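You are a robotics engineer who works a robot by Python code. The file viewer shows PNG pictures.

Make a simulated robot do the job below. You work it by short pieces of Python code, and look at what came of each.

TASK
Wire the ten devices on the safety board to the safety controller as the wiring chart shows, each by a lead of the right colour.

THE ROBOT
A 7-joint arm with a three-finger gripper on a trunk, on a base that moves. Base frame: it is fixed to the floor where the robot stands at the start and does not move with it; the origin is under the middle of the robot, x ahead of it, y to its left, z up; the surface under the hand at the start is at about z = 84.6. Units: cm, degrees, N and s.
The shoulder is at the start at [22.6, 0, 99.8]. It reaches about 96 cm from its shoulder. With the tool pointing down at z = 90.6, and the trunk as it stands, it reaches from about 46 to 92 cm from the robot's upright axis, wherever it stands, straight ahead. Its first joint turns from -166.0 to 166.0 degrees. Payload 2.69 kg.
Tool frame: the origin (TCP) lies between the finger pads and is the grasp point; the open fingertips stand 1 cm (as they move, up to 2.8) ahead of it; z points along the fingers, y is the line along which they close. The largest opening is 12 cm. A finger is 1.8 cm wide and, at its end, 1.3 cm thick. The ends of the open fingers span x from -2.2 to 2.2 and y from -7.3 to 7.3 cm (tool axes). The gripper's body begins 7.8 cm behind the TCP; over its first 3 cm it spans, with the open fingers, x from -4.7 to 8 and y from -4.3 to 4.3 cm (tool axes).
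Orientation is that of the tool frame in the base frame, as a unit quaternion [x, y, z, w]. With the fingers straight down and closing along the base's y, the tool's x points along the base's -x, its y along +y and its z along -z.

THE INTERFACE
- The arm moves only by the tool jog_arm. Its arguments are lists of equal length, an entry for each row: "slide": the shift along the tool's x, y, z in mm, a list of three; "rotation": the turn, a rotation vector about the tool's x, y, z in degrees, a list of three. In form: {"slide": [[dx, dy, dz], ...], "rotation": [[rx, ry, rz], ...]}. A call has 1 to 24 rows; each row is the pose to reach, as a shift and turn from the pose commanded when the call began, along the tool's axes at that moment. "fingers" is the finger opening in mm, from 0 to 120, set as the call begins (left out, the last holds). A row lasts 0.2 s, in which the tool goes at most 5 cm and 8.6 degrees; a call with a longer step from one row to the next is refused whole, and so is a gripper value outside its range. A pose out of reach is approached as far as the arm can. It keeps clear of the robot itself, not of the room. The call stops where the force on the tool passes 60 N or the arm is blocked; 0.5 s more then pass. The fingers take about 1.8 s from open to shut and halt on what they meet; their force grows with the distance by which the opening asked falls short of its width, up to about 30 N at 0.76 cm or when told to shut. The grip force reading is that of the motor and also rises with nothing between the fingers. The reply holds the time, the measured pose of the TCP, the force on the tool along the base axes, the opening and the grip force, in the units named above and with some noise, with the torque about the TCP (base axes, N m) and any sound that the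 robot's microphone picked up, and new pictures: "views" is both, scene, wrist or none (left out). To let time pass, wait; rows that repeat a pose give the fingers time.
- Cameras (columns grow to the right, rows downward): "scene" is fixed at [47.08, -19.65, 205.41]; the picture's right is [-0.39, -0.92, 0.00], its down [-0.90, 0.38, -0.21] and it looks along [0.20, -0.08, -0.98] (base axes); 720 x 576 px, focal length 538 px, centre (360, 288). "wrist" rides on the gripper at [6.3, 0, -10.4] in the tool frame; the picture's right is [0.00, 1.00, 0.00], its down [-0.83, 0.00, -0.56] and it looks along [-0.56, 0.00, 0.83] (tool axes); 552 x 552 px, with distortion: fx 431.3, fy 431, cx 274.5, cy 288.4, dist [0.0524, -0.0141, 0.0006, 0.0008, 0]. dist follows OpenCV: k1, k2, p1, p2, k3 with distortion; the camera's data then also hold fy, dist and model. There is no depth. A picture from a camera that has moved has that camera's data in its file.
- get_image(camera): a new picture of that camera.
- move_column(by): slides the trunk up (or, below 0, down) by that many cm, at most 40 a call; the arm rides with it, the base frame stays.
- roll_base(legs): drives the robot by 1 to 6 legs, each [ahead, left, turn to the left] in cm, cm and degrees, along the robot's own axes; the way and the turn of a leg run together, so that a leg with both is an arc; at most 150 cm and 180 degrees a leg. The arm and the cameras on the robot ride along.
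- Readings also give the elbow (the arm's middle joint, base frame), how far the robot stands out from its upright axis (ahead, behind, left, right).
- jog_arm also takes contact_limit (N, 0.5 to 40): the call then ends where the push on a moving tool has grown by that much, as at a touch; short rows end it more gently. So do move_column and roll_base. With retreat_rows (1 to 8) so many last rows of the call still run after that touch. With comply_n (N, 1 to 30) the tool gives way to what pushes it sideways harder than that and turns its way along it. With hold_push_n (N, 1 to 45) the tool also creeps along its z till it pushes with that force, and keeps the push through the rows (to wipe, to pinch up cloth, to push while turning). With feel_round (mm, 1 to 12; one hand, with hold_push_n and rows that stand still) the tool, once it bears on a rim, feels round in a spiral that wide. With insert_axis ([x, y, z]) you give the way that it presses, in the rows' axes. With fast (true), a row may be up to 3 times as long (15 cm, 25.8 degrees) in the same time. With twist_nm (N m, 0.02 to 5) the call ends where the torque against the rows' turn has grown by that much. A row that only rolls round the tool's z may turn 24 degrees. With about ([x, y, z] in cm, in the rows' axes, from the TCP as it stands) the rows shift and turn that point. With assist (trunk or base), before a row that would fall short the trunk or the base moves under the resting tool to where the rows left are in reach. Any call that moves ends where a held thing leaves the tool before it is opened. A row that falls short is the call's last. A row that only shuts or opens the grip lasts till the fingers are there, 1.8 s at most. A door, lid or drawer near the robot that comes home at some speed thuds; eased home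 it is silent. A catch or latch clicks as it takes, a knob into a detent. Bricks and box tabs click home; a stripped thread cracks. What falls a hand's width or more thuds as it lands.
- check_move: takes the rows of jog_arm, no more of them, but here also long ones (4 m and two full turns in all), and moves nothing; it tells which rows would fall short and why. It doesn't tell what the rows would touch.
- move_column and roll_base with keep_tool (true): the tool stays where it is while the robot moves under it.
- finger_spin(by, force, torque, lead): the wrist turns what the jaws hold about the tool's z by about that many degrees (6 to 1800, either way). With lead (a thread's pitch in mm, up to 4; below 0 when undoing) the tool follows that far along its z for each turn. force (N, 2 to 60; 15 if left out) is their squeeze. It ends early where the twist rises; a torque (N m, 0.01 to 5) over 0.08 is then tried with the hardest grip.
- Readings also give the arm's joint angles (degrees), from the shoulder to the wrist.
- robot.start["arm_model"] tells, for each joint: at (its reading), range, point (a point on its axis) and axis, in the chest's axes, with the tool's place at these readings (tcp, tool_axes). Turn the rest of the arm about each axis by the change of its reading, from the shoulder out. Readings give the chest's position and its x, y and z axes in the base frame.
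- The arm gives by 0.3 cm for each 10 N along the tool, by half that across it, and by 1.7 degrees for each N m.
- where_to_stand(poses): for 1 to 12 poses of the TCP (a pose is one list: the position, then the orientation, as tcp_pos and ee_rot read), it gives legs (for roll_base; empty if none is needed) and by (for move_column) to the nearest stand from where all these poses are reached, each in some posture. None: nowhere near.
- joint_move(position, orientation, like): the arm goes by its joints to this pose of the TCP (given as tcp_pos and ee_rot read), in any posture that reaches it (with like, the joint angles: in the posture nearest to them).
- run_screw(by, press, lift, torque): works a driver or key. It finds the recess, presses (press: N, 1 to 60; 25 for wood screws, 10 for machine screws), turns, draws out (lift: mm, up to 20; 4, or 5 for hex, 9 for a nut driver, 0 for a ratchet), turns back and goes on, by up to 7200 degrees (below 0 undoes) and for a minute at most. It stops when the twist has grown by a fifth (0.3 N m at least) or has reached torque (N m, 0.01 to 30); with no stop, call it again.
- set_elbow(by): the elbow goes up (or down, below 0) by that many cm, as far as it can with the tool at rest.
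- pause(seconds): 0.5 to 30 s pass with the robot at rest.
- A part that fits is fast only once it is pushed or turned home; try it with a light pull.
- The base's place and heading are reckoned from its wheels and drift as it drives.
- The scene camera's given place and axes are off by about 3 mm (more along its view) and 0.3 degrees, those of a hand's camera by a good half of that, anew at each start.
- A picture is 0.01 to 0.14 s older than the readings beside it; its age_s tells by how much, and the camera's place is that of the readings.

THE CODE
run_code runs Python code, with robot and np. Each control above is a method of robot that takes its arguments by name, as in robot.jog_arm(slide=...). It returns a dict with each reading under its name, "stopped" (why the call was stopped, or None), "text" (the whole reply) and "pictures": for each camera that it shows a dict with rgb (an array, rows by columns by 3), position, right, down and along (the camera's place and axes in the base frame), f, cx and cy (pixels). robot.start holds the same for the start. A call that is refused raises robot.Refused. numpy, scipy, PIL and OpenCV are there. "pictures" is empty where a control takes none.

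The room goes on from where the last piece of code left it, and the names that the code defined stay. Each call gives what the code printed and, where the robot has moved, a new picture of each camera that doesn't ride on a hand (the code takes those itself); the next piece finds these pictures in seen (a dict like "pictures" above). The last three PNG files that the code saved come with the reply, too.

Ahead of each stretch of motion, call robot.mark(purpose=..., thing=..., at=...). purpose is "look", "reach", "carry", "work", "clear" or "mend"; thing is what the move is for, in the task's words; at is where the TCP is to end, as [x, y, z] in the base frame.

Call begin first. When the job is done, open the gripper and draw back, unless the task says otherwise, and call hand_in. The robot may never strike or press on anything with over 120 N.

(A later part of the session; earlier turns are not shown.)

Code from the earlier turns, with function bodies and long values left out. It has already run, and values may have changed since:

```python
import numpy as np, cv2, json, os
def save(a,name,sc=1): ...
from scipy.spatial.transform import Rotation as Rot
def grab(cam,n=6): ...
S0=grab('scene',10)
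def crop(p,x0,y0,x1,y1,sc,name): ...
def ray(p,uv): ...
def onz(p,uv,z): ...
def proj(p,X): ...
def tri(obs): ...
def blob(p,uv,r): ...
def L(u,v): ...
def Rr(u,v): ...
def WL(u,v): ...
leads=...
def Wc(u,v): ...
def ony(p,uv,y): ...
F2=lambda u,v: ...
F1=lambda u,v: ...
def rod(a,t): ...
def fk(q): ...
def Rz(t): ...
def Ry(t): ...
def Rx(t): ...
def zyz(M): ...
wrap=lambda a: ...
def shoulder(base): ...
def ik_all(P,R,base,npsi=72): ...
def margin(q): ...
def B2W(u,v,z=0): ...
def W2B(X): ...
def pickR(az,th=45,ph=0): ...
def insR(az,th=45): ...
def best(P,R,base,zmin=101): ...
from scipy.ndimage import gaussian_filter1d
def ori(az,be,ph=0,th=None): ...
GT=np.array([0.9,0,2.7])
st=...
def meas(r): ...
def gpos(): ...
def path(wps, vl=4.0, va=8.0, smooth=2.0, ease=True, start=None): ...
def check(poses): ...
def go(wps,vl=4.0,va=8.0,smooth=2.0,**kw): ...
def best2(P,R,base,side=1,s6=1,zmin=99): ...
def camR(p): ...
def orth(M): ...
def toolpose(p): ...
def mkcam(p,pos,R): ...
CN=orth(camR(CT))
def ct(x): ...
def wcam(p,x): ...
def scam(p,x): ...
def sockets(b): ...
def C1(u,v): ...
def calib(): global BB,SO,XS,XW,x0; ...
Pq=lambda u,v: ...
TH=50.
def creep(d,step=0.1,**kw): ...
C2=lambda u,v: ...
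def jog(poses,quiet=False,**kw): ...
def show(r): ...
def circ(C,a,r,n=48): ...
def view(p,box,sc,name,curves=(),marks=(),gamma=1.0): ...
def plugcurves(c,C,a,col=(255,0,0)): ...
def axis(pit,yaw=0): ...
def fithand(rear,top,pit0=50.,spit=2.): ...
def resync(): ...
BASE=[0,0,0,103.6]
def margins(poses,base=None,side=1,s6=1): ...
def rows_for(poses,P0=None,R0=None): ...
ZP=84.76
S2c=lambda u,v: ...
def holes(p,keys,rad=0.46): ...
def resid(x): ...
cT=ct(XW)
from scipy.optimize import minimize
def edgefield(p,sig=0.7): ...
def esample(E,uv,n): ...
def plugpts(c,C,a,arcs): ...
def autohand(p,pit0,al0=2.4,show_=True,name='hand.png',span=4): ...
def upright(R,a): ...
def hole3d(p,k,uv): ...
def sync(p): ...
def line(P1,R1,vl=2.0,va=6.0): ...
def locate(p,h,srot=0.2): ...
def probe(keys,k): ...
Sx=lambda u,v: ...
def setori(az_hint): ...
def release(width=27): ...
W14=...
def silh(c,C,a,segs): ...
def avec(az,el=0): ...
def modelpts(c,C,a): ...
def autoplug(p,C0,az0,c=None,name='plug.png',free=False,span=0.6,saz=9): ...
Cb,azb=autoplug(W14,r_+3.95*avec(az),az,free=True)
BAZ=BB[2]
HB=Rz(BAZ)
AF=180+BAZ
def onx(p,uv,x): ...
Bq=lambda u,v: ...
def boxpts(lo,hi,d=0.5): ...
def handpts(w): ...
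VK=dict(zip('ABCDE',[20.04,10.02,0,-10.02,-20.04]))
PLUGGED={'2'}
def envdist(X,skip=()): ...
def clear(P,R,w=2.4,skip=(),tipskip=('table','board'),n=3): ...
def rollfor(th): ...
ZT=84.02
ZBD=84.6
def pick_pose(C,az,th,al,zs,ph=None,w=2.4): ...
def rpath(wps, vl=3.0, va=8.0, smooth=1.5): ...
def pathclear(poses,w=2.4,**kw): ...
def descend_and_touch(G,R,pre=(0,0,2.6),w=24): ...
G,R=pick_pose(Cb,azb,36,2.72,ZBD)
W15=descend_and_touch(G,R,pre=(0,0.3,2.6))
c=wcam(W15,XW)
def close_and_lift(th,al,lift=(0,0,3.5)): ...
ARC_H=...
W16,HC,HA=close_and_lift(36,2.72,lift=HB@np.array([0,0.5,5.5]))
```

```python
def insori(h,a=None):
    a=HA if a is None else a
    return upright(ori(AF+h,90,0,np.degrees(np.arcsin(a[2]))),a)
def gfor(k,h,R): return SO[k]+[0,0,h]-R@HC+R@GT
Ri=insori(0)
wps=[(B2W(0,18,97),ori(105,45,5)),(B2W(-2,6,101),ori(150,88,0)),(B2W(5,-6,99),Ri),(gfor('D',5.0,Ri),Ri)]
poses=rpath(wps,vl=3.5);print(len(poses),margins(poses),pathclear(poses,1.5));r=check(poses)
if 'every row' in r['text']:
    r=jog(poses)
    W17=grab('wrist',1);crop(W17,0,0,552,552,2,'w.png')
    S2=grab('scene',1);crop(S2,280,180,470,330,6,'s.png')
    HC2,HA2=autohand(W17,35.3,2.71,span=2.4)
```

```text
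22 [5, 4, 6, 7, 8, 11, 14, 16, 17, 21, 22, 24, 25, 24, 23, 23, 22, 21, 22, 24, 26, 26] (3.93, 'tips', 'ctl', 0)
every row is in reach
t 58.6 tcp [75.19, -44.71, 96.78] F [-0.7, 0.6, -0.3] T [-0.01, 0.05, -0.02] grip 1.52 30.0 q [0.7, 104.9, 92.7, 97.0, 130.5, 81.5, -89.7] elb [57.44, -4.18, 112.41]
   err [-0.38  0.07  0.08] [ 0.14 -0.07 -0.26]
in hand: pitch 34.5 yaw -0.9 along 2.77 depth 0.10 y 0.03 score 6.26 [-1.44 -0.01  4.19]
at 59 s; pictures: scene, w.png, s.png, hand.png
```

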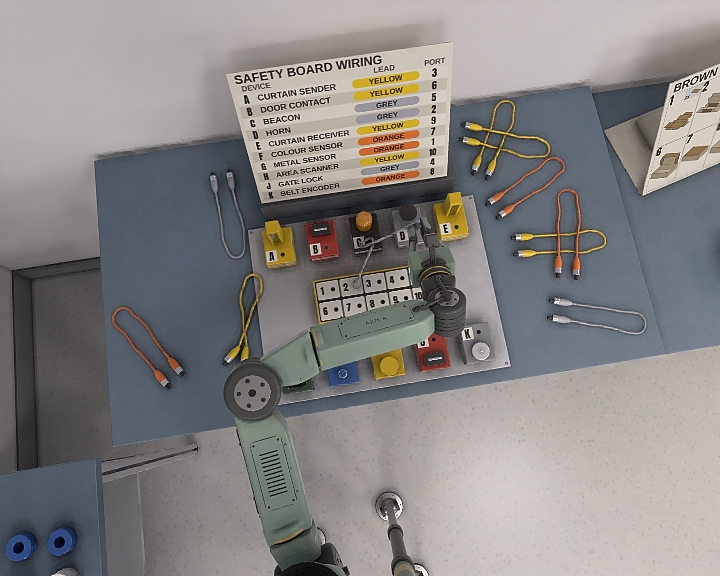

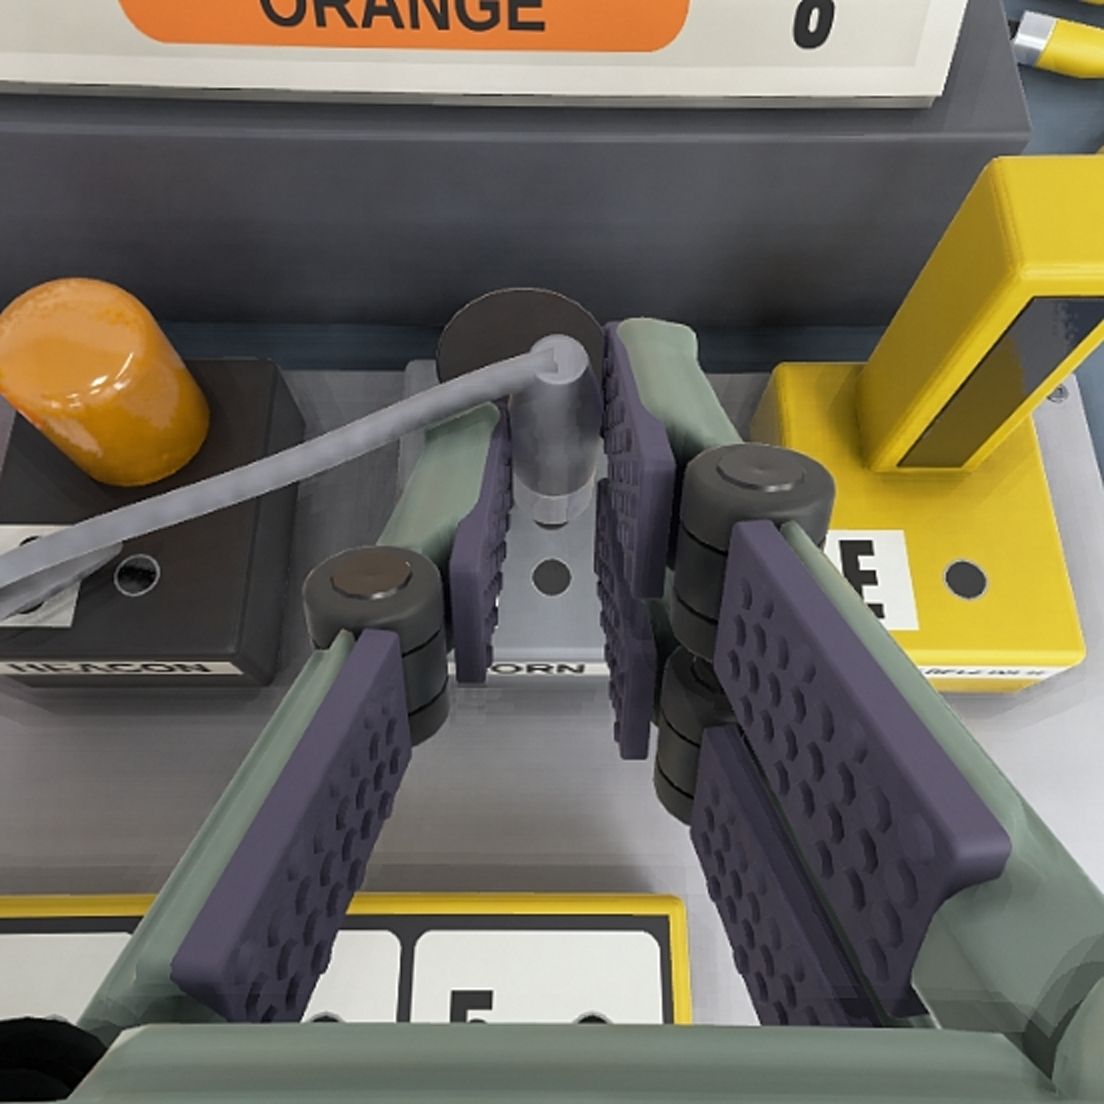

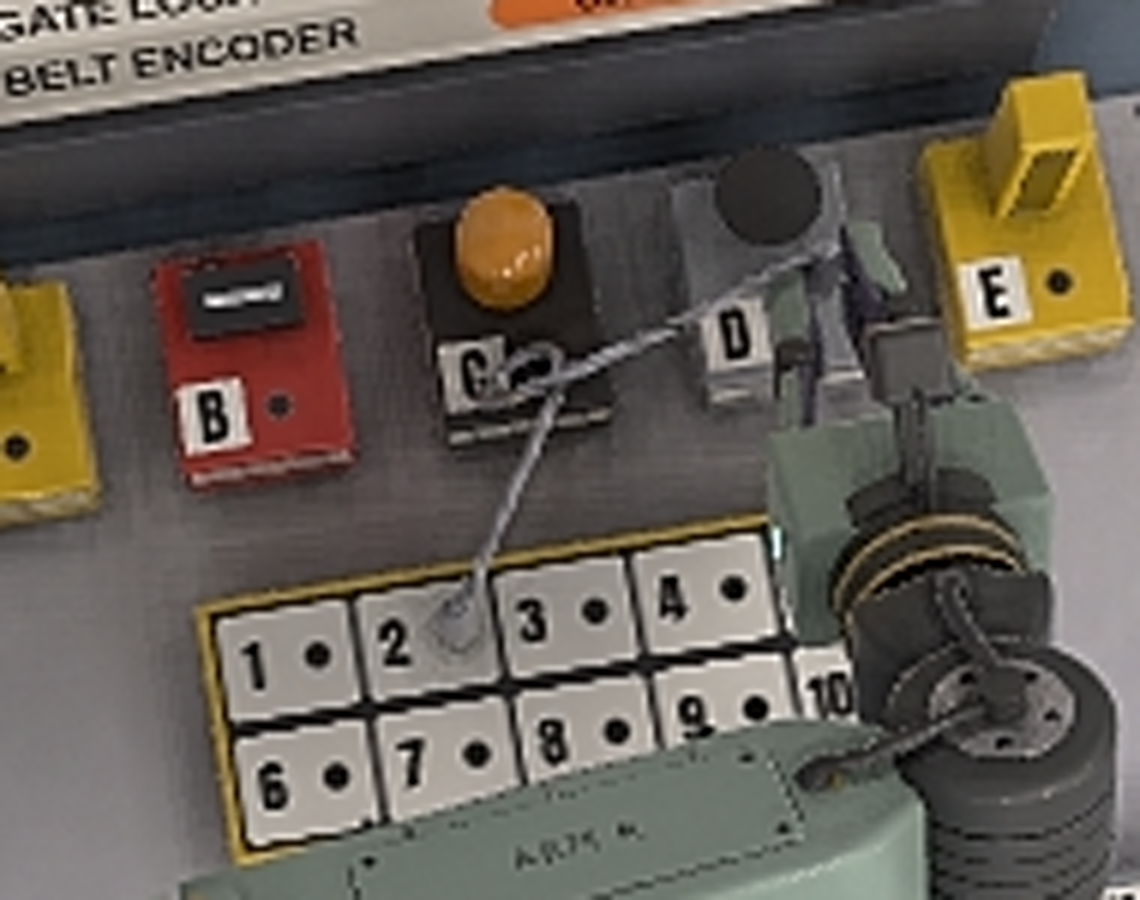

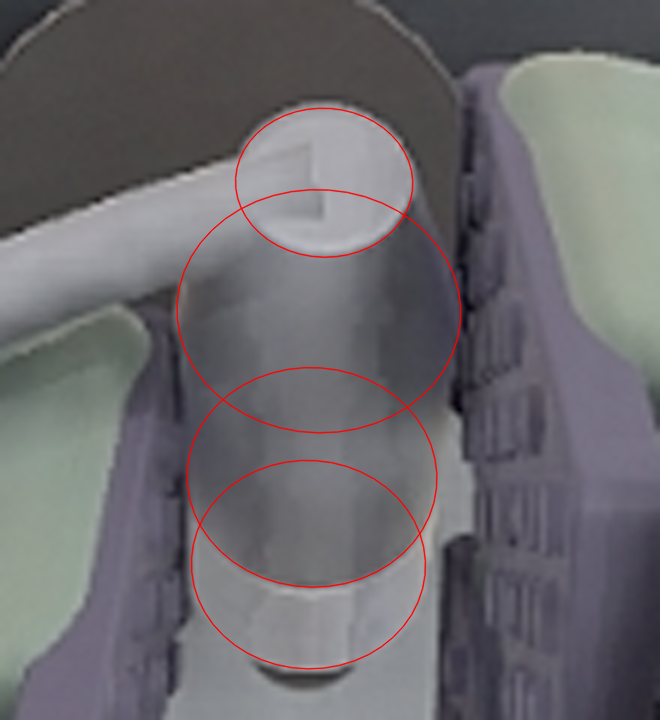

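```python
def goodholes(p,keys,minscore=25):
    import io,contextlib
    c=wcam(p,XW);ks=[k for k in keys if (8<proj(c,SO[k])[0,0]<544) and (8<proj(c,SO[k])[0,1]<505)]
    return holes(p,ks)
def align(p,k,keys,h=1.5):
    hs=goodholes(p,keys);Pl,Rl=locate(p,hs);print('now: ring - hole',Pl+Rl@HC-SO[k],'axis',Rl@HA)
    st['P'],st['R']=Pl,Rl;Ri=upright(Rl,HA)
    robot.mark(purpose='work',thing='push the plug into socket '+k,at=[float(v) for v in np.round(SO[k]-Ri@HC,1)])
    return jog(line(SO[k]+[0,0,h]-Ri@HC,Ri),contact_limit=8) if False else jog(line(SO[k]+[0,0,h]-Ri@HC,Ri))
def heard(r): return r.get('heard')
def seat(k,keys,push=1.3):
    p=grab('wrist',1);hs=goodholes(p,keys);Pl,Rl=locate(p,hs);d=Pl+Rl@HC-SO[k];print('ring - hole',d)
    if np.hypot(d[0],d[1])>0.45: print('too far off');return p
    st['P'],st['R']=Pl,Rl;P0=Pl-[d[0],d[1],0];n=int(np.ceil((d[2]-0.6)/0.13))
    r=jog([(P0-[0,0,0.03],Rl)]+[(P0-[0,0,(d[2]-0.6)*(i+1)/n],Rl) for i in range(n)],contact_limit=6)
    if r['stopped']: print('met something early');return grab('wrist',1)
    r=creep([0,0,-0.6-push],step=0.16,contact_limit=27)
    return grab('wrist',1)
HC,HA=(HC+HC2)/2,HA2
r=align(W17,'D',['D','E'])
W18=seat('D',['E','C','5'][:1])
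hs=goodholes(W18,['E']);Pl,Rl=locate(W18,hs);print(Pl+Rl@HC-SO['D']);autohand(W18,34.5,2.7,span=2.4);crop(W18,0,0,552,552,2,'w.png')
```

```text
D off [-0.14  0.15] score 73 [275.44 288.2 ]
E off [-0.15  0.16] score 100 [482.35 289.4 ]
locate shift [ 0.13 -0.14  0.02 -0.02  0.    0.04] res 0.09
now: ring - hole [-0.15  0.05  5.16] axis [-0.01  0.01 -1.  ]
t 59.8 tcp [75.39, -44.7, 93.02] F [-0.4, 0.7, 0.4] T [0.02, 0.01, -0.02] grip 1.52 30.5 q [0.7, 101.9, 95.7, 98.3, 135.4, 80.3, -93.4] elb [57.69, -3.72, 110.14]
   err [-0.13  0.04 -0.17] [-0.16 -0.29 -0.02]
E off [-0.06  0.12] score 103 [524.57 263.51]
locate shift [ 0.06 -0.12  0.   -0.   -0.    0.  ] res 0.00
ring - hole [0.08 0.   1.44]
t 61.7 tcp [75.22, -44.8, 92.38] F [0.8, -0.4, 2.9] T [-0.03, -0.05, 0.0] grip 1.52 30.3 q [0.7, 101.3, 96.3, 98.5, 136.3, 80.2, -94.1] elb [57.84, -3.96, 109.75]
   err [-0.28 -0.06  0.1 ] [-0.19 -0.15  0.21]
t 64.3 tcp [75.26, -44.65, 91.3] F [1.2, 0.0, 18.7] T [-0.1, -0.4, -0.05] grip 1.52 29.8 q [0.9, 100.3, 97.4, 98.9, 138.5, 80.1, -95.4] elb [58.1, -4.21, 108.87]
   extra {'heard': 'snap'} 
   err [-0.24  0.09  0.92] [-0.51 -1.05  0.11]
Traceback (most recent call last):
  File "code38", line 23, in <module>
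    hs=goodholes(W18,['E']);Pl,Rl=locate(W18,hs);print(Pl+Rl@HC-SO['D']);autohand(W18,34.5,2.7,span=2.4);crop(W18,0,0,552,552,2,'w.png')
                                  ~~~~~~^^^^^^^^
  File "code27", line 8, in locate
    s=least_squares(f,np.zeros(6));print('locate shift',s.x,'res %.2f'%np.sqrt(np.mean(s.fun[:-6]**2)));return cam(s.x)[:2]
  File "code27", line 7, in f
    c=cam(x)[2];return np.r_[np.concatenate([(proj(c,SO[k])[0]-h[k])/0.35 for k in h]),x[:2]/1.0,x[2]/0.15,x[3:]/srot]
                             ~~~~~~~~~~~~~~^^^^^^^^^^^^^^^^^^^^^^^^^^^^^^^^^^^^^^^^^^^
ValueError: need at least one array to concatenate
at 64 s; pictures: scene
```

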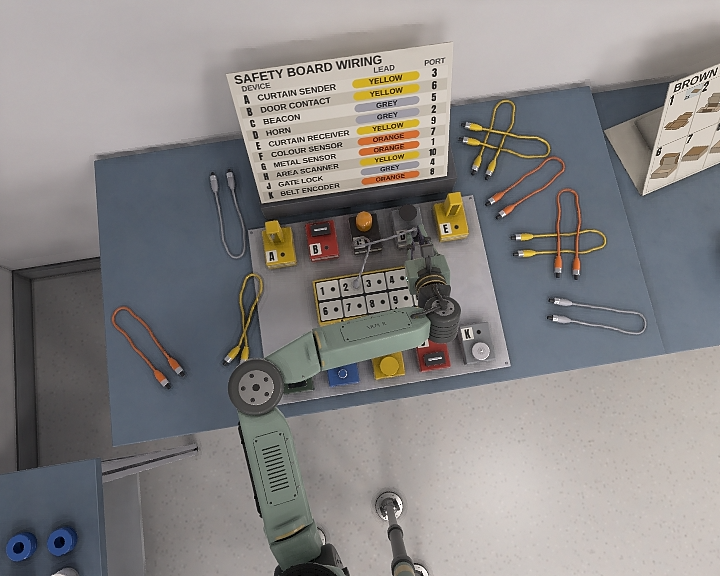

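```python
def letgo(k,back=6.0,width=26,extra=None):
    Pm,Rm=meas(st['last']);F=np.array(st['last']['wrist_force']);up=max(0.,F[2])*0.05
    tgt=st['P']+[0,0,up]
    robot.mark(purpose='clear',thing='plug in socket '+k,at=[float(v) for v in np.round(tgt-back*st['R'][:,2],1)])
    r=jog([(st['P']+[0,0,up*0.6],st['R']),(tgt,st['R'])])
    PLUGGED.add(k)
    if extra is None: poses=line(tgt-back*st['R'][:,2],st['R'],vl=2.5)
    else: poses=rpath([(gpos()-back*st['R'][:,2],st['R'])]+extra,vl=3.5)
    return jog([(tgt,st['R'])]*2+poses,fingers=width)
r=letgo('D',back=8)
W19=grab('wrist',1);crop(W19,0,0,552,552,2,'w.png');S2=grab('scene',3);crop(S2,195,160,470,380,4,'s.png')
def scene_plug(t,r_,z=ZP,S=None):
    sc=scam(S0,XS);T=onz(sc,t,z);R_=onz(sc,r_,z);az=np.degrees(np.arctan2(*(T-R_)[1::-1]));return (T+R_)/2+1.4*avec(az),az
for j in (0,1):
    C_,az=scene_plug(*leads['g1'][j])
    for th in (44,48):
        G,R=pick_pose(C_,az,th,2.5,ZT);print(j,th,C_,az,clear(G-R@GT,R),best2(G-R@GT,R,BASE))
```

```text
t 64.9 tcp [75.3, -44.66, 91.33] F [1.4, -1.0, 3.7] T [-0.05, -0.22, -0.03] grip 1.5 30.0 q [0.9, 100.6, 97.0, 98.6, 137.4, 80.1, -94.6] elb [58.03, -3.96, 109.1]
   err [-0.2   0.08  0.02] [-0.09 -0.17  0.01]
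t 67.4 tcp [68.86, -43.04, 95.82] F [-0.1, 0.0, -0.2] T [0.02, 0.01, 0.01] grip 2.6 0.0 q [-1.0, 104.6, 91.3, 109.2, 132.1, 89.0, -97.6] elb [57.61, -2.89, 112.19]
   err [-0.24  0.04  0.01] [0.16 0.22 0.12]
0 44 [110.98  -7.87  84.76] -13.365048190271372 [(2.38, 'palm', 'chart'), (2.68, 'links', 'table'), (3.58, 'wrist', 'Atop')] (np.float64(20.668234394072726), array([-14.85, 102.25, 118.07,  50.34,  97.49,  41.49, 151.33]), array([ 57.69,   6.1 , 109.62]))
0 48 [110.98  -7.87  84.76] -13.365048190271372 [(2.33, 'palm', 'chart'), (2.44, 'links', 'table'), (2.75, 'wrist', 'Atop')] (np.float64(25.597086559123213), array([-19.33,  98.4 , 109.05,  56.04, 113.13,  42.59, 145.84]), array([ 57.42,   8.69, 107.72]))
1 44 [110.08 -11.81  84.76] -13.35697419172346 [(-1.28, 'palm', 'chart'), (0.77, 'links', 'chart'), (1.26, 'wrist', 'Atop')] (np.float64(24.249826470236258), array([-13.35,  99.75, 111.31,  51.64, 106.02,  46.59, 147.44]), array([ 58.04,   5.04, 108.43]))
1 48 [110.08 -11.81  84.76] -13.35697419172346 [(-1.2, 'palm', 'chart'), (0.23, 'wrist', 'Atop'), (0.76, 'links', 'chart')] (np.float64(28.408546305817026), array([-17.35,  95.35, 102.67,  57.22, 120.36,  48.1 , 143.59]), array([ 57.86,   7.42, 106.18]))
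at 67 s; pictures: scene, w.png, s.png
```

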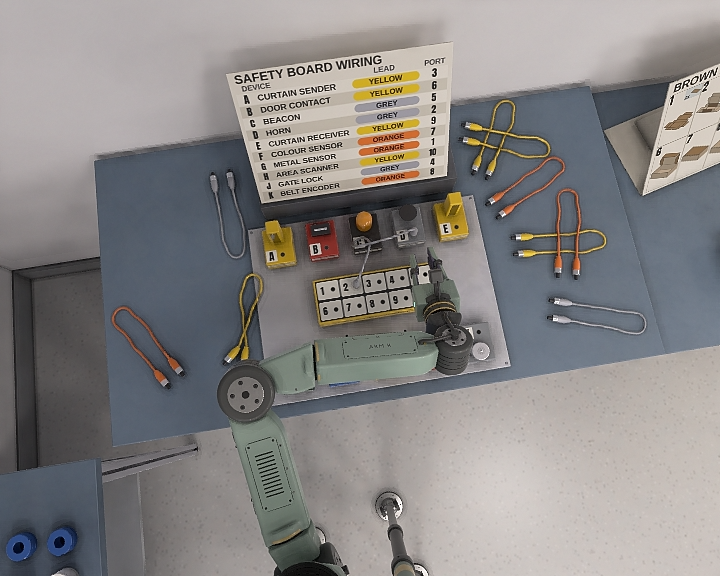

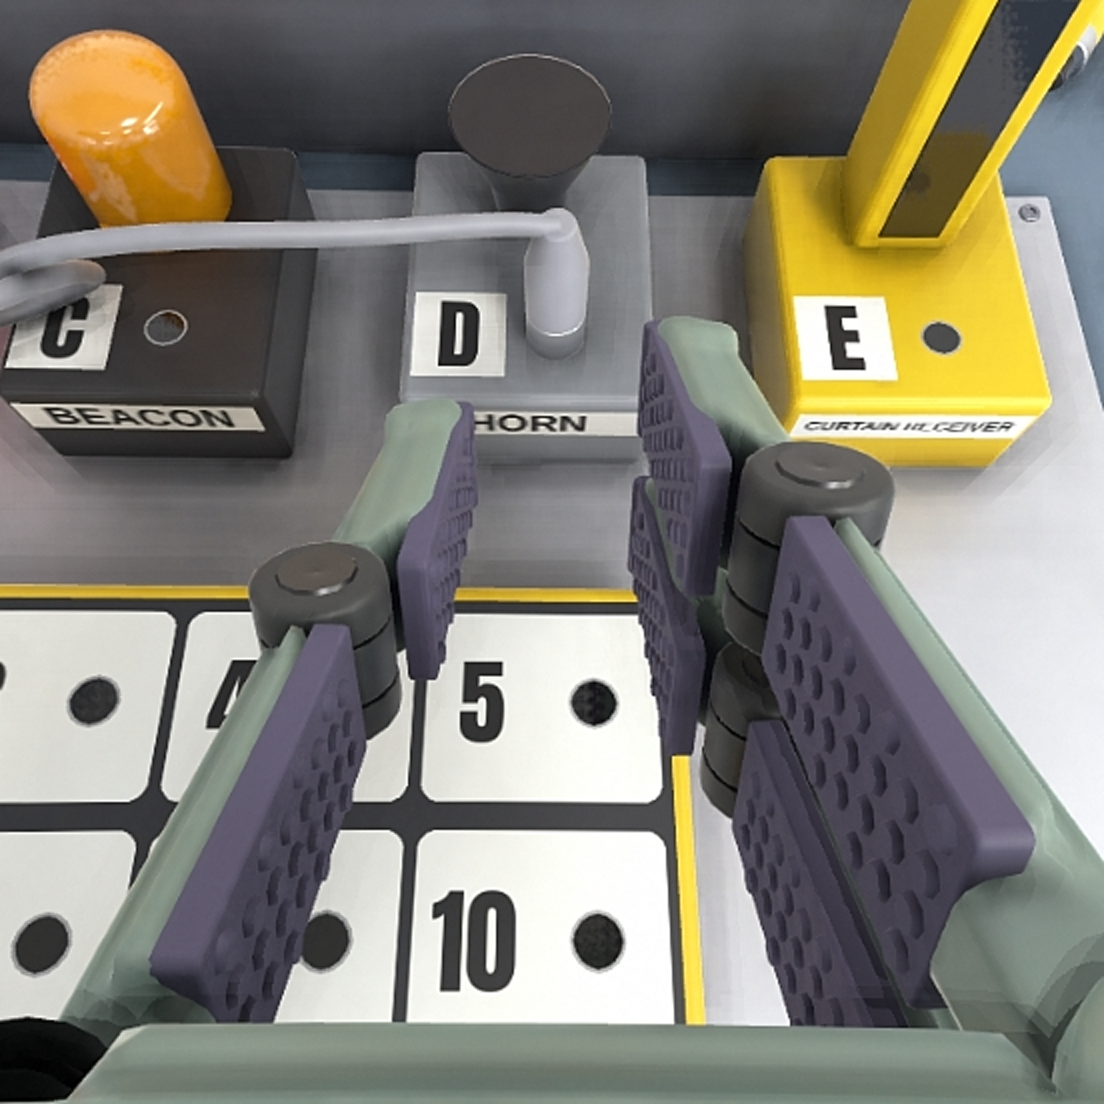

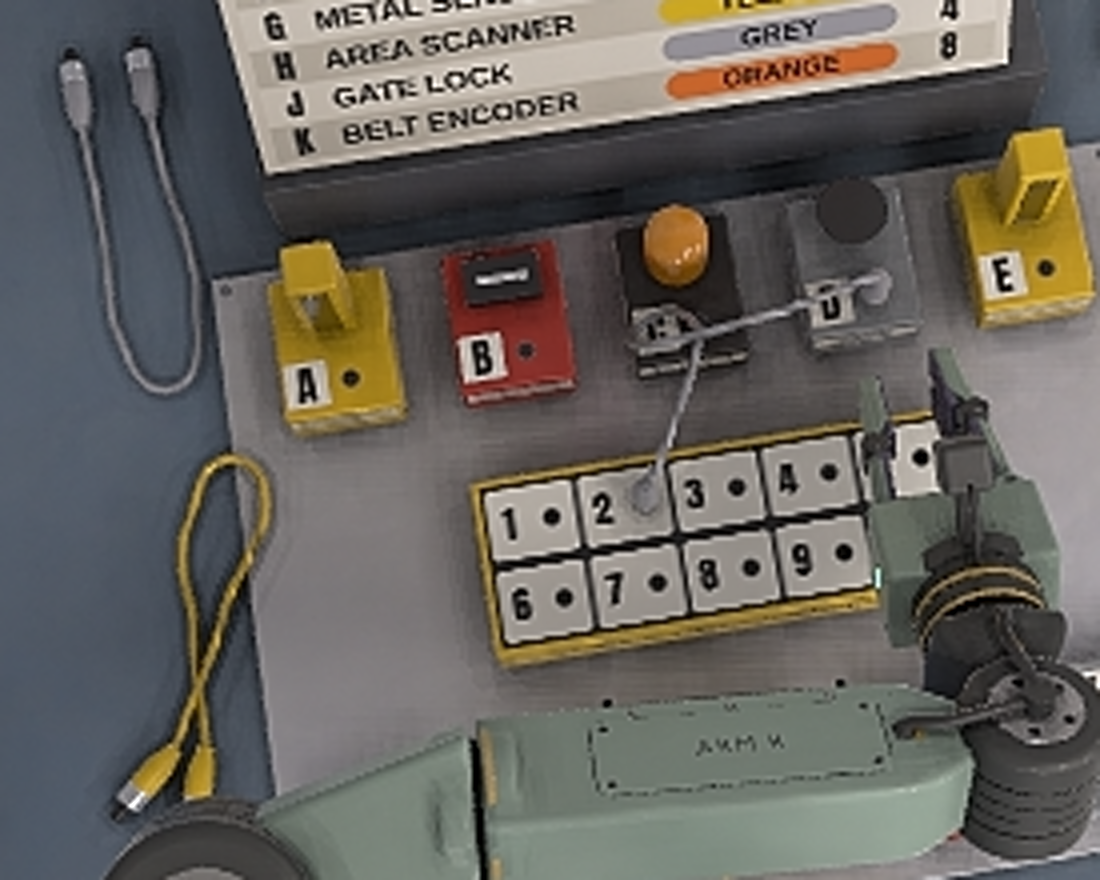

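```python
def pregrasp(G,az,th): 
    return G-avec(az)*3.2+[0,0,5.8]
def run(poses,w=2.4,minclear=0.8,force=False,**kw):
    pc=pathclear(poses,w);m=margins(poses);print(len(poses),'rows; clear',pc,'margins',m);r=check(poses)
    if ('every row' not in r['text'] or pc[0]<minclear) and not force: print('NOT RUN');return None
    return jog(poses,**kw)
sync(W19)
C_,az=scene_plug(*leads['g1'][0]);th=48;G,R=pick_pose(C_,az,th,2.45,ZT)
poses=rpath([(B2W(1,4,103),ori(125,75,0)),(B2W(5,25,103),ori(65,42,0)),(B2W(18,36,98),ori(10,12,10)),(pregrasp(G,az,th),R)],vl=4)
robot.mark(purpose='reach',thing='grey lead, first plug (for port 5)',at=[float(v) for v in np.round(G-R@GT,1)])
r=run(poses,fingers=24)
if r:
    W20=grab('wrist',1);crop(W20,0,0,552,552,2,'w.png');Cb,azb=autoplug(W20,C_,az)
```

```text
29 rows; clear (3.72, 'palm', 'chart', 28) margins [24, 24, 26, 27, 26, 26, 24, 23, 19, 18, 15, 14, 11, 11, 8, 8, 9, 9, 10, 13, 15, 17, 19, 24, 28, 31, 27, 26, 24]
every row is in reach
t 70.9 tcp [78.3, -11.58, 105.51] F [-1.0, -0.4, 1.1] T [-0.02, -0.02, 0.0] grip 2.37 0.1 q [-26.6, 110.5, 75.2, 73.9, 78.2, 109.9, 56.8] elb [54.1, 11.77, 116.22]
   err [-0.17 -0.29 -0.23] [-0.26  0.24  0.15]
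t 74.1 tcp [103.77, -7.13, 92.7] F [0.0, 0.0, 0.3] T [-0.02, 0.01, -0.01] grip 2.37 0.0 q [-26.9, 98.8, 95.4, 67.8, 119.5, 54.0, 146.7] elb [56.07, 12.99, 108.16]
   err [-0.17 -0.17 -0.15] [-0.   -0.01  0.36]
plug ring front [110.82  -7.94  84.76] [35.16 34.16 84.76] az -11.0 shift [-0.14 -0.17  2.41] score 6.89
at 74 s; pictures: scene, w.png, plug.png
```

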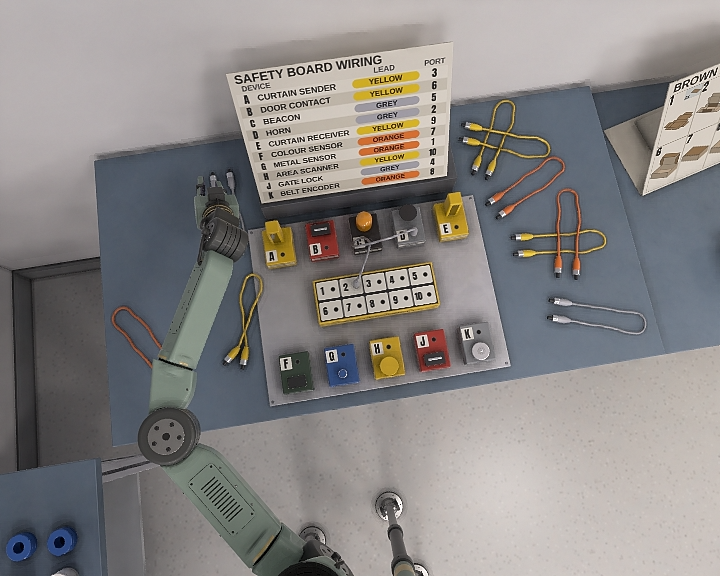

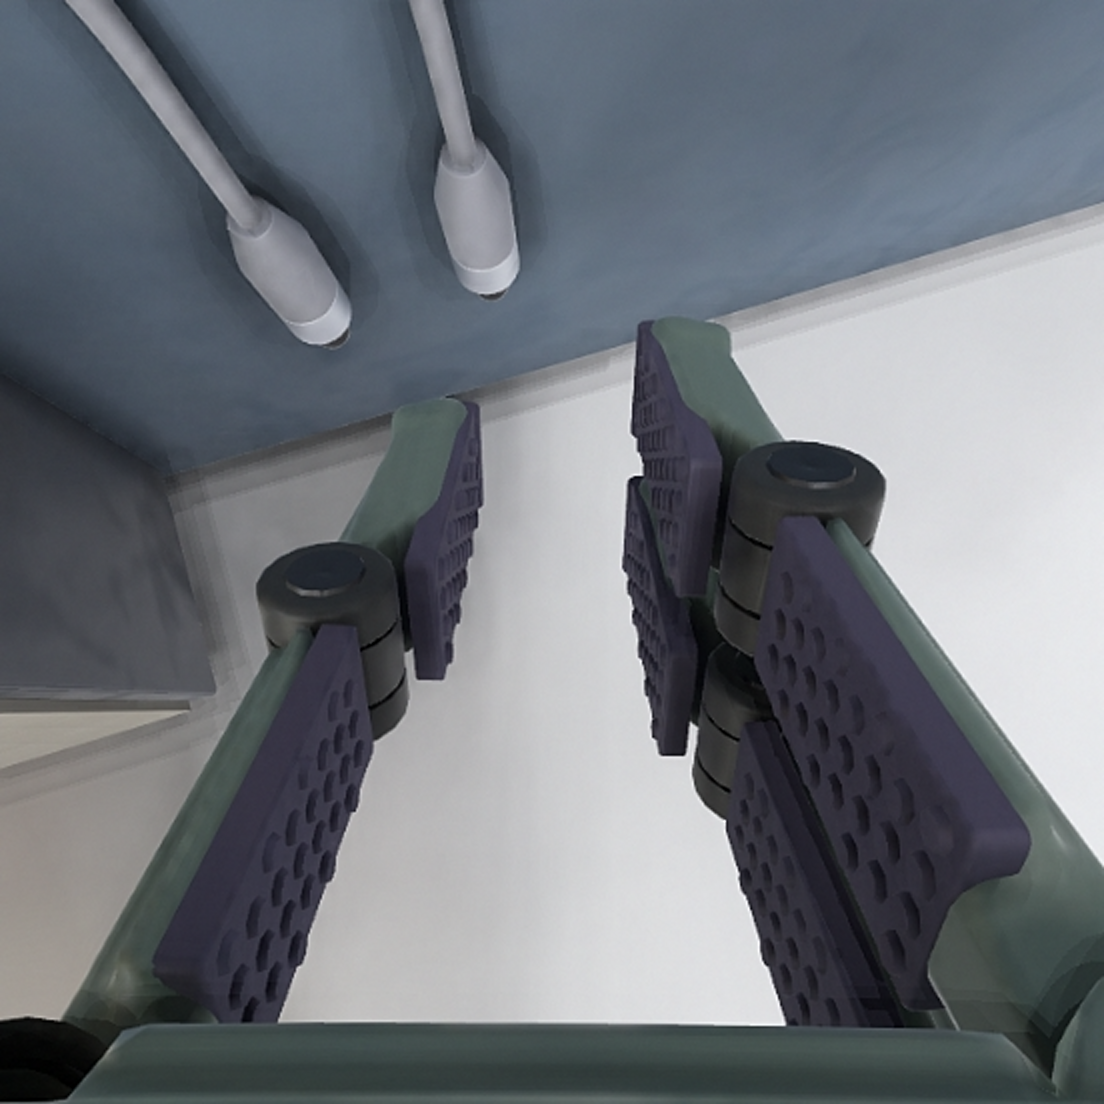

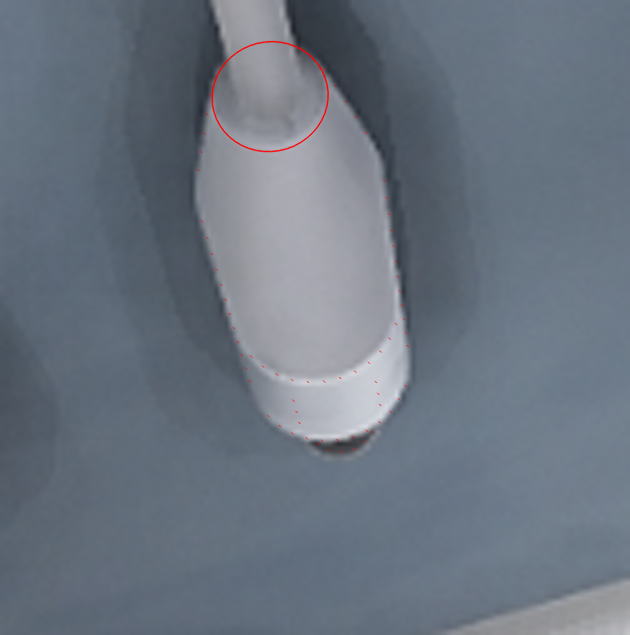

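```python
def grasp(p,C,az,th,al,zs,lift=(0,0,4),w=24,ph=None,what=None):
    sync(p);G,R=pick_pose(C,az,th,al,zs,ph=ph,w=w/10)
    q=descend_and_touch(G,R,pre=np.array([0,0,2.4])-0.3*avec(az),w=w)
    if q is None: return None,None,None
    view(q,(170,100,390,320),3,'touch.png',plugcurves(wcam(q,XW),C,avec(az)))
    Pc,Rc=toolpose(q)
    if (Pc+Rc@GT-G)[2]>0.3: print('STOPPED HIGH');return q,None,None
    if what: robot.mark(purpose='carry',thing=what[0],at=[float(v) for v in np.round(SO[what[1]]+[0,0,4],1)])
    return close_and_lift(th,al,lift)
W21,HC,HA=grasp(W20,Cb+0.05*avec(azb),azb,48,2.45,ZT,lift=(-1,0.7,5),what=('grey lead, first plug to port 5','5'))
view(W21,(100,0,450,350),2,'w.png')
```

```text
clear (1.73, 'palm', 'chart', 4) margin 25
every row is in reach
t 75.5 tcp [106.81, -7.91, 87.33] F [-0.1, 0.2, -0.8] T [0.08, 0.01, -0.04] grip 2.37 0.0 q [-20.0, 94.0, 98.2, 56.2, 121.5, 49.9, 147.2] elb [57.51, 8.98, 105.11]
   err [-0.13  0.03 -0.07] [-0.11  0.11 -0.41]
t 77.3 tcp [106.84, -7.88, 87.15] F [-0.2, 0.8, 0.3] T [-0.01, -0.02, 0.02] grip 2.37 0.1 q [-20.0, 93.7, 98.4, 56.2, 121.8, 49.6, 146.9] elb [57.51, 8.95, 104.59]
   extra {'stopped in row 7': "the force on the tool changed by as much as was asked; the commanded pose now lies on the row's line, as far along as the tool got"} 
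   err [-0.1   0.06  0.55] [-0.21  0.12 -0.45]
grip point - plan [-0.11 -0.14 -0.03] [ 0.    0.   -0.03]
t 78.3 tcp [106.84, -7.83, 87.16] F [-0.4, 0.1, 0.2] T [0.07, 0.0, 0.01] grip 1.55 29.9 q [-20.0, 93.7, 98.4, 56.2, 121.7, 49.6, 146.9] elb [57.51, 8.95, 104.59]
   extra {'mean force': [0.17, 0.36, 0.32]} 
   err [-0.1   0.11  0.14] [-0.11  0.11 -0.41]
t 79.5 tcp [105.8, -7.28, 92.13] F [-1.1, 0.1, -0.3] T [0.03, -0.03, 0.01] grip 1.55 29.8 q [-22.6, 98.0, 96.4, 60.0, 118.4, 53.0, 148.4] elb [57.06, 10.5, 107.47]
   err [-0.14 -0.04  0.11] [-0.11  0.11 -0.41]
in hand: pitch 52.4 yaw -0.1 along 2.50 depth -0.06 y 0.02 score 5.06 [-0.57  0.02  4.72]
at 80 s; pictures: scene, touch.png, hand.png, w.png
```

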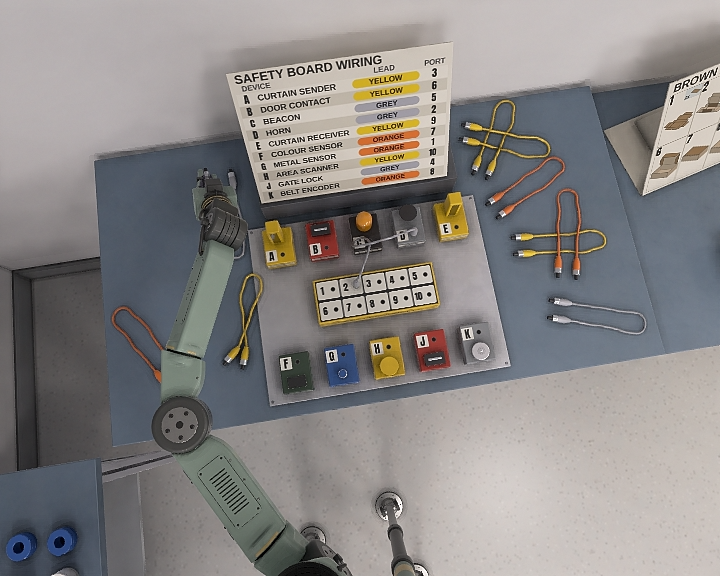

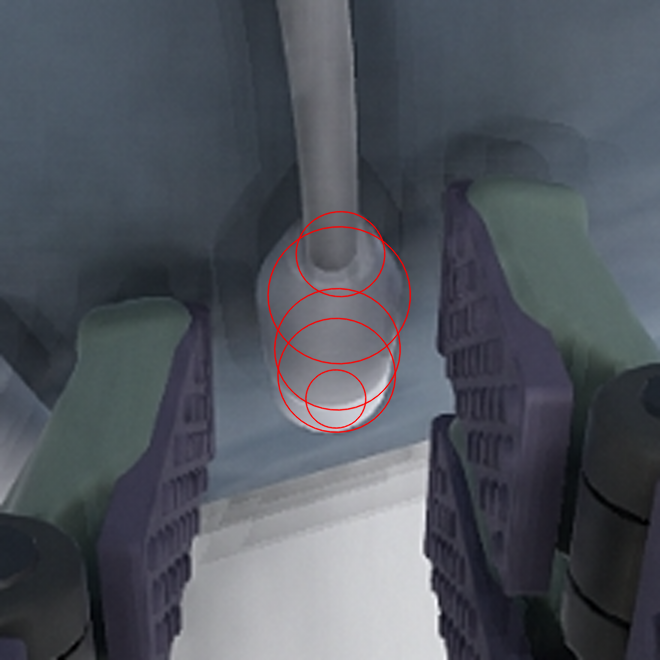

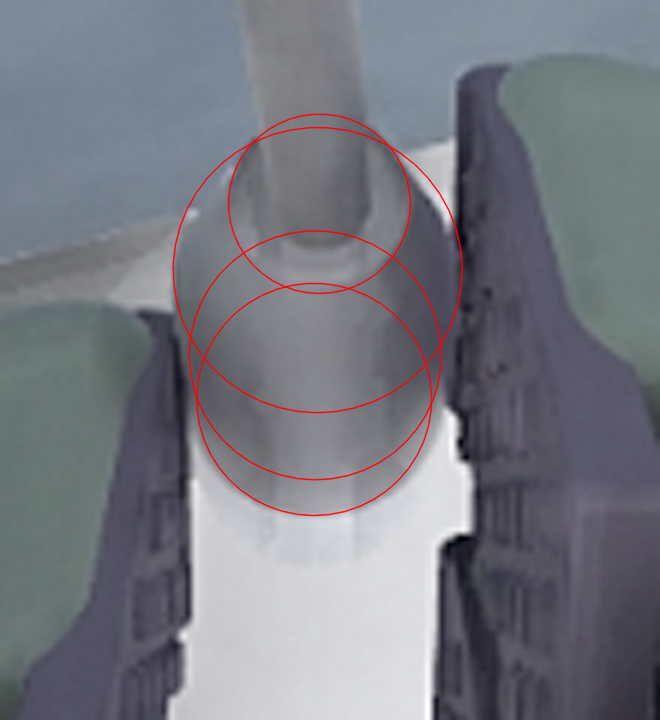

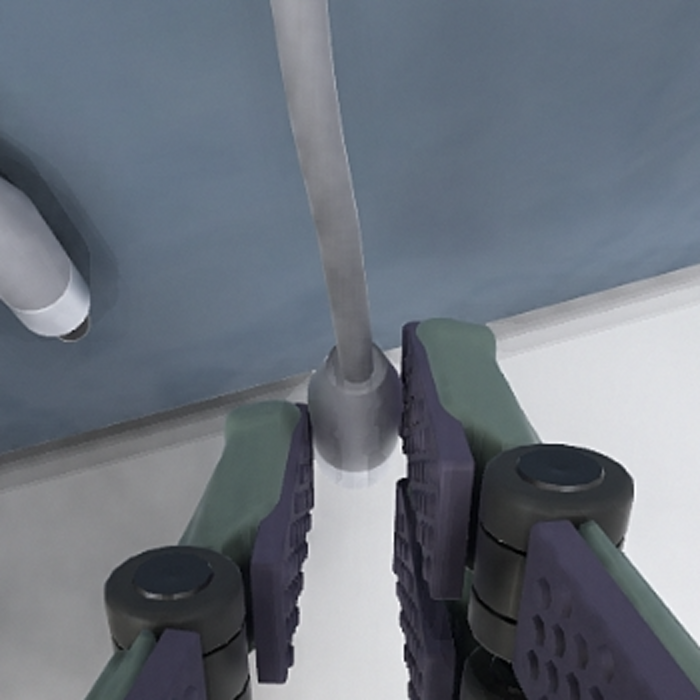

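```python
def autohand(p,pit0,al0=2.4,show_=True,name='hand.png',span=2.4,d0=None):
    E=edgefield(p)
    def un(x):
        a=axis(x[0],x[1]);n=np.array([a[2],0,-a[0]]);return GT+a*x[2]-n*x[3]+[0,x[4],0],a
    def cost(x):
        C,a=un(x);uv,n=plugpts(cT,C,a,ARC_H)
        return -esample(E,uv,n).mean()+0.08*((x[2]-al0)/0.2)**2+0.02*(x[4]/0.1)**2+0.1*((x[0]-pit0)/span)**2+0.04*(x[1]+.3)**2
    cand=sorted([(cost([pi,ya,al0,d,0.02]),pi,ya,d) for pi in np.arange(pit0-span,pit0+span+.1,0.6) for ya in (-1,0,1) for d in np.arange(-0.15,0.45,0.03)])[:5]
    res=[minimize(cost,[pi,ya,al0,d,0.02],method='Nelder-Mead',options=dict(xatol=3e-3,fatol=1e-3,initial_simplex=np.array([pi,ya,al0,d,0.02])+np.vstack([np.zeros(5),np.diag([.6,.6,.12,.025,.025])]))) for _,pi,ya,d in cand]
    s=min(res,key=lambda s:s.fun);C,a=un(s.x);print('in hand: pitch %.1f yaw %.1f along %.2f depth %.2f y %.2f'%tuple(s.x),'score %.2f'%-s.fun,C)
    if show_: view(p,(232,155,328,275),5,name,curves=[(proj(cT,circ(C+a*s_,a,r)),(255,0,0)) for s_,r in ((0,.745),(-1.1,.745),(-4.0,.43))],gamma=0.8)
    return C,a
def close_and_lift(th,al,lift=(0,0,3.5)):
    r=jog([(st['P'],st['R'])],fingers=0)
    p=grab('wrist',1);Pc,Rc=toolpose(p)
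    if np.linalg.norm(Pc-st['P'])>0.28: st['P']=Pc
    if not 1.2<r['grip_width']<1.75: print('ODD GRIP');return p,None,None
    C,a=autohand(p,th-.5,al)
    if lift is not None: r=jog(rpath([(gpos()+lift,st['R'])],vl=2.5));p=grab('wrist',1)
    return p,C,a
HC,HA=autohand(W21,47.5,2.5,span=1.5)
for az_ in (50,76,110):
  for be in (80,100):
    print(az_,be,[int(best2(B2W(u,v,z)-ori(az_,be)@GT,ori(az_,be),BASE,zmin=97)[0]) for u,v,z in ((20,42,115),(8,42,126),(-4,28,126),(-6,10,126),(-6,-5,126),(-2,-15,124),(6,-18,118),(2.3,-10.8,96),(2.3,-10.8,91))])
```

```text
in hand: pitch 47.9 yaw -0.0 along 2.51 depth 0.05 y 0.03 score 4.93 [-0.82  0.02  4.53]
50 80 [-1, -1, -1, -1, -1, -1, -1, 23, 27]
50 100 [-1, -1, -1, 2, 9, 6, -1, 29, 33]
76 80 [-1, -1, -1, 3, 5, 6, -1, 30, 34]
76 100 [-1, -1, 4, 16, 20, 21, 23, 43, 45]
110 80 [-1, -1, 6, 8, 7, 9, 13, 32, 35]
110 100 [-1, -1, 21, 23, 20, 21, 29, 35, 34]
at 80 s; pictures: hand.png
```

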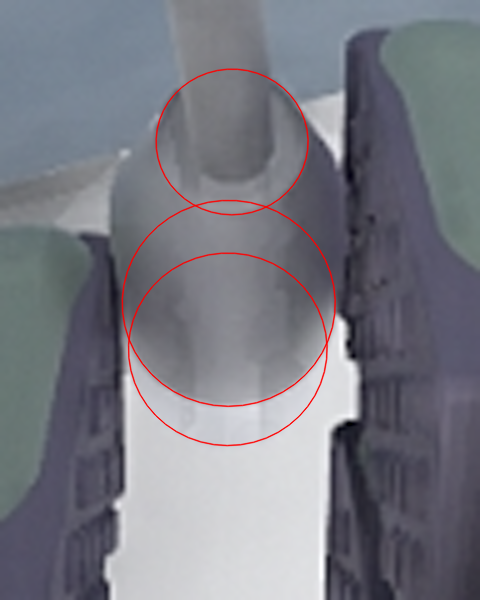

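```python
def hre(h,e,rho=0): return insR(BAZ+h,e)@Rz(rho)
def tohre(R):
    z=R[:,2];h=np.degrees(np.arctan2(z[1],z[0]))-BAZ;e=np.degrees(np.arcsin(-z[2]));M=hre(h,e).T@R
    return np.round([wrap(h),e,np.degrees(np.arctan2(M[1,0],M[0,0]))],1)
print(tohre(st['R']))
wps=[(B2W(26,38,101),hre(5,42,135)),(B2W(15,39,114),hre(-5,42,85)),(B2W(3,32,125),hre(-15,42,40)),(B2W(-8,14,126),hre(-40,42,8)),(B2W(-6,-6,126),hre(-70,42,0)),(B2W(3,-17,123),hre(-95,42,0))]
poses=rpath(wps,vl=3.2,va=7.5)
r=run(poses,w=1.5)
if r:
    W22=grab('wrist',1);crop(W22,0,0,552,552,2,'w.png');S2=grab('scene',1);crop(S2,330,150,640,400,3.5,'s.png')
```

```text
[  17.8   39.7 -157.2]
39 rows; clear (3.03, 'palm', 'chart', 0) margins [25, 28, 30, 33, 34, 36, 37, 36, 37, 36, 34, 33, 31, 30, 28, 27, 26, 24, 23, 21, 20, 20, 19, 19, 20, 19, 19, 19, 19, 19, 20, 20, 20, 20, 21, 20, 19, 17, 15]
every row is in reach
t 84.1 tcp [78.61, -0.18, 125.04] F [-1.2, 0.0, -0.3] T [0.03, 0.0, 0.01] grip 1.55 29.9 q [-57.2, 109.8, 49.0, 89.6, 79.9, 82.6, 28.7] elb [43.06, 26.7, 117.53]
   err [-0.    0.27  0.01] [-0.13 -0.05 -0.34]
t 88.7 tcp [68.07, -47.3, 124.29] F [0.1, -0.2, 0.0] T [0.02, 0.02, 0.01] grip 1.55 29.8 q [11.3, 112.5, 57.6, 39.7, 62.8, 93.6, 40.5] elb [53.84, -9.06, 118.4]
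   err [-0.2   0.24  0.15] [-0.26 -0.29 -0.01]
at 90 s; pictures: scene, w.png, s.png
```

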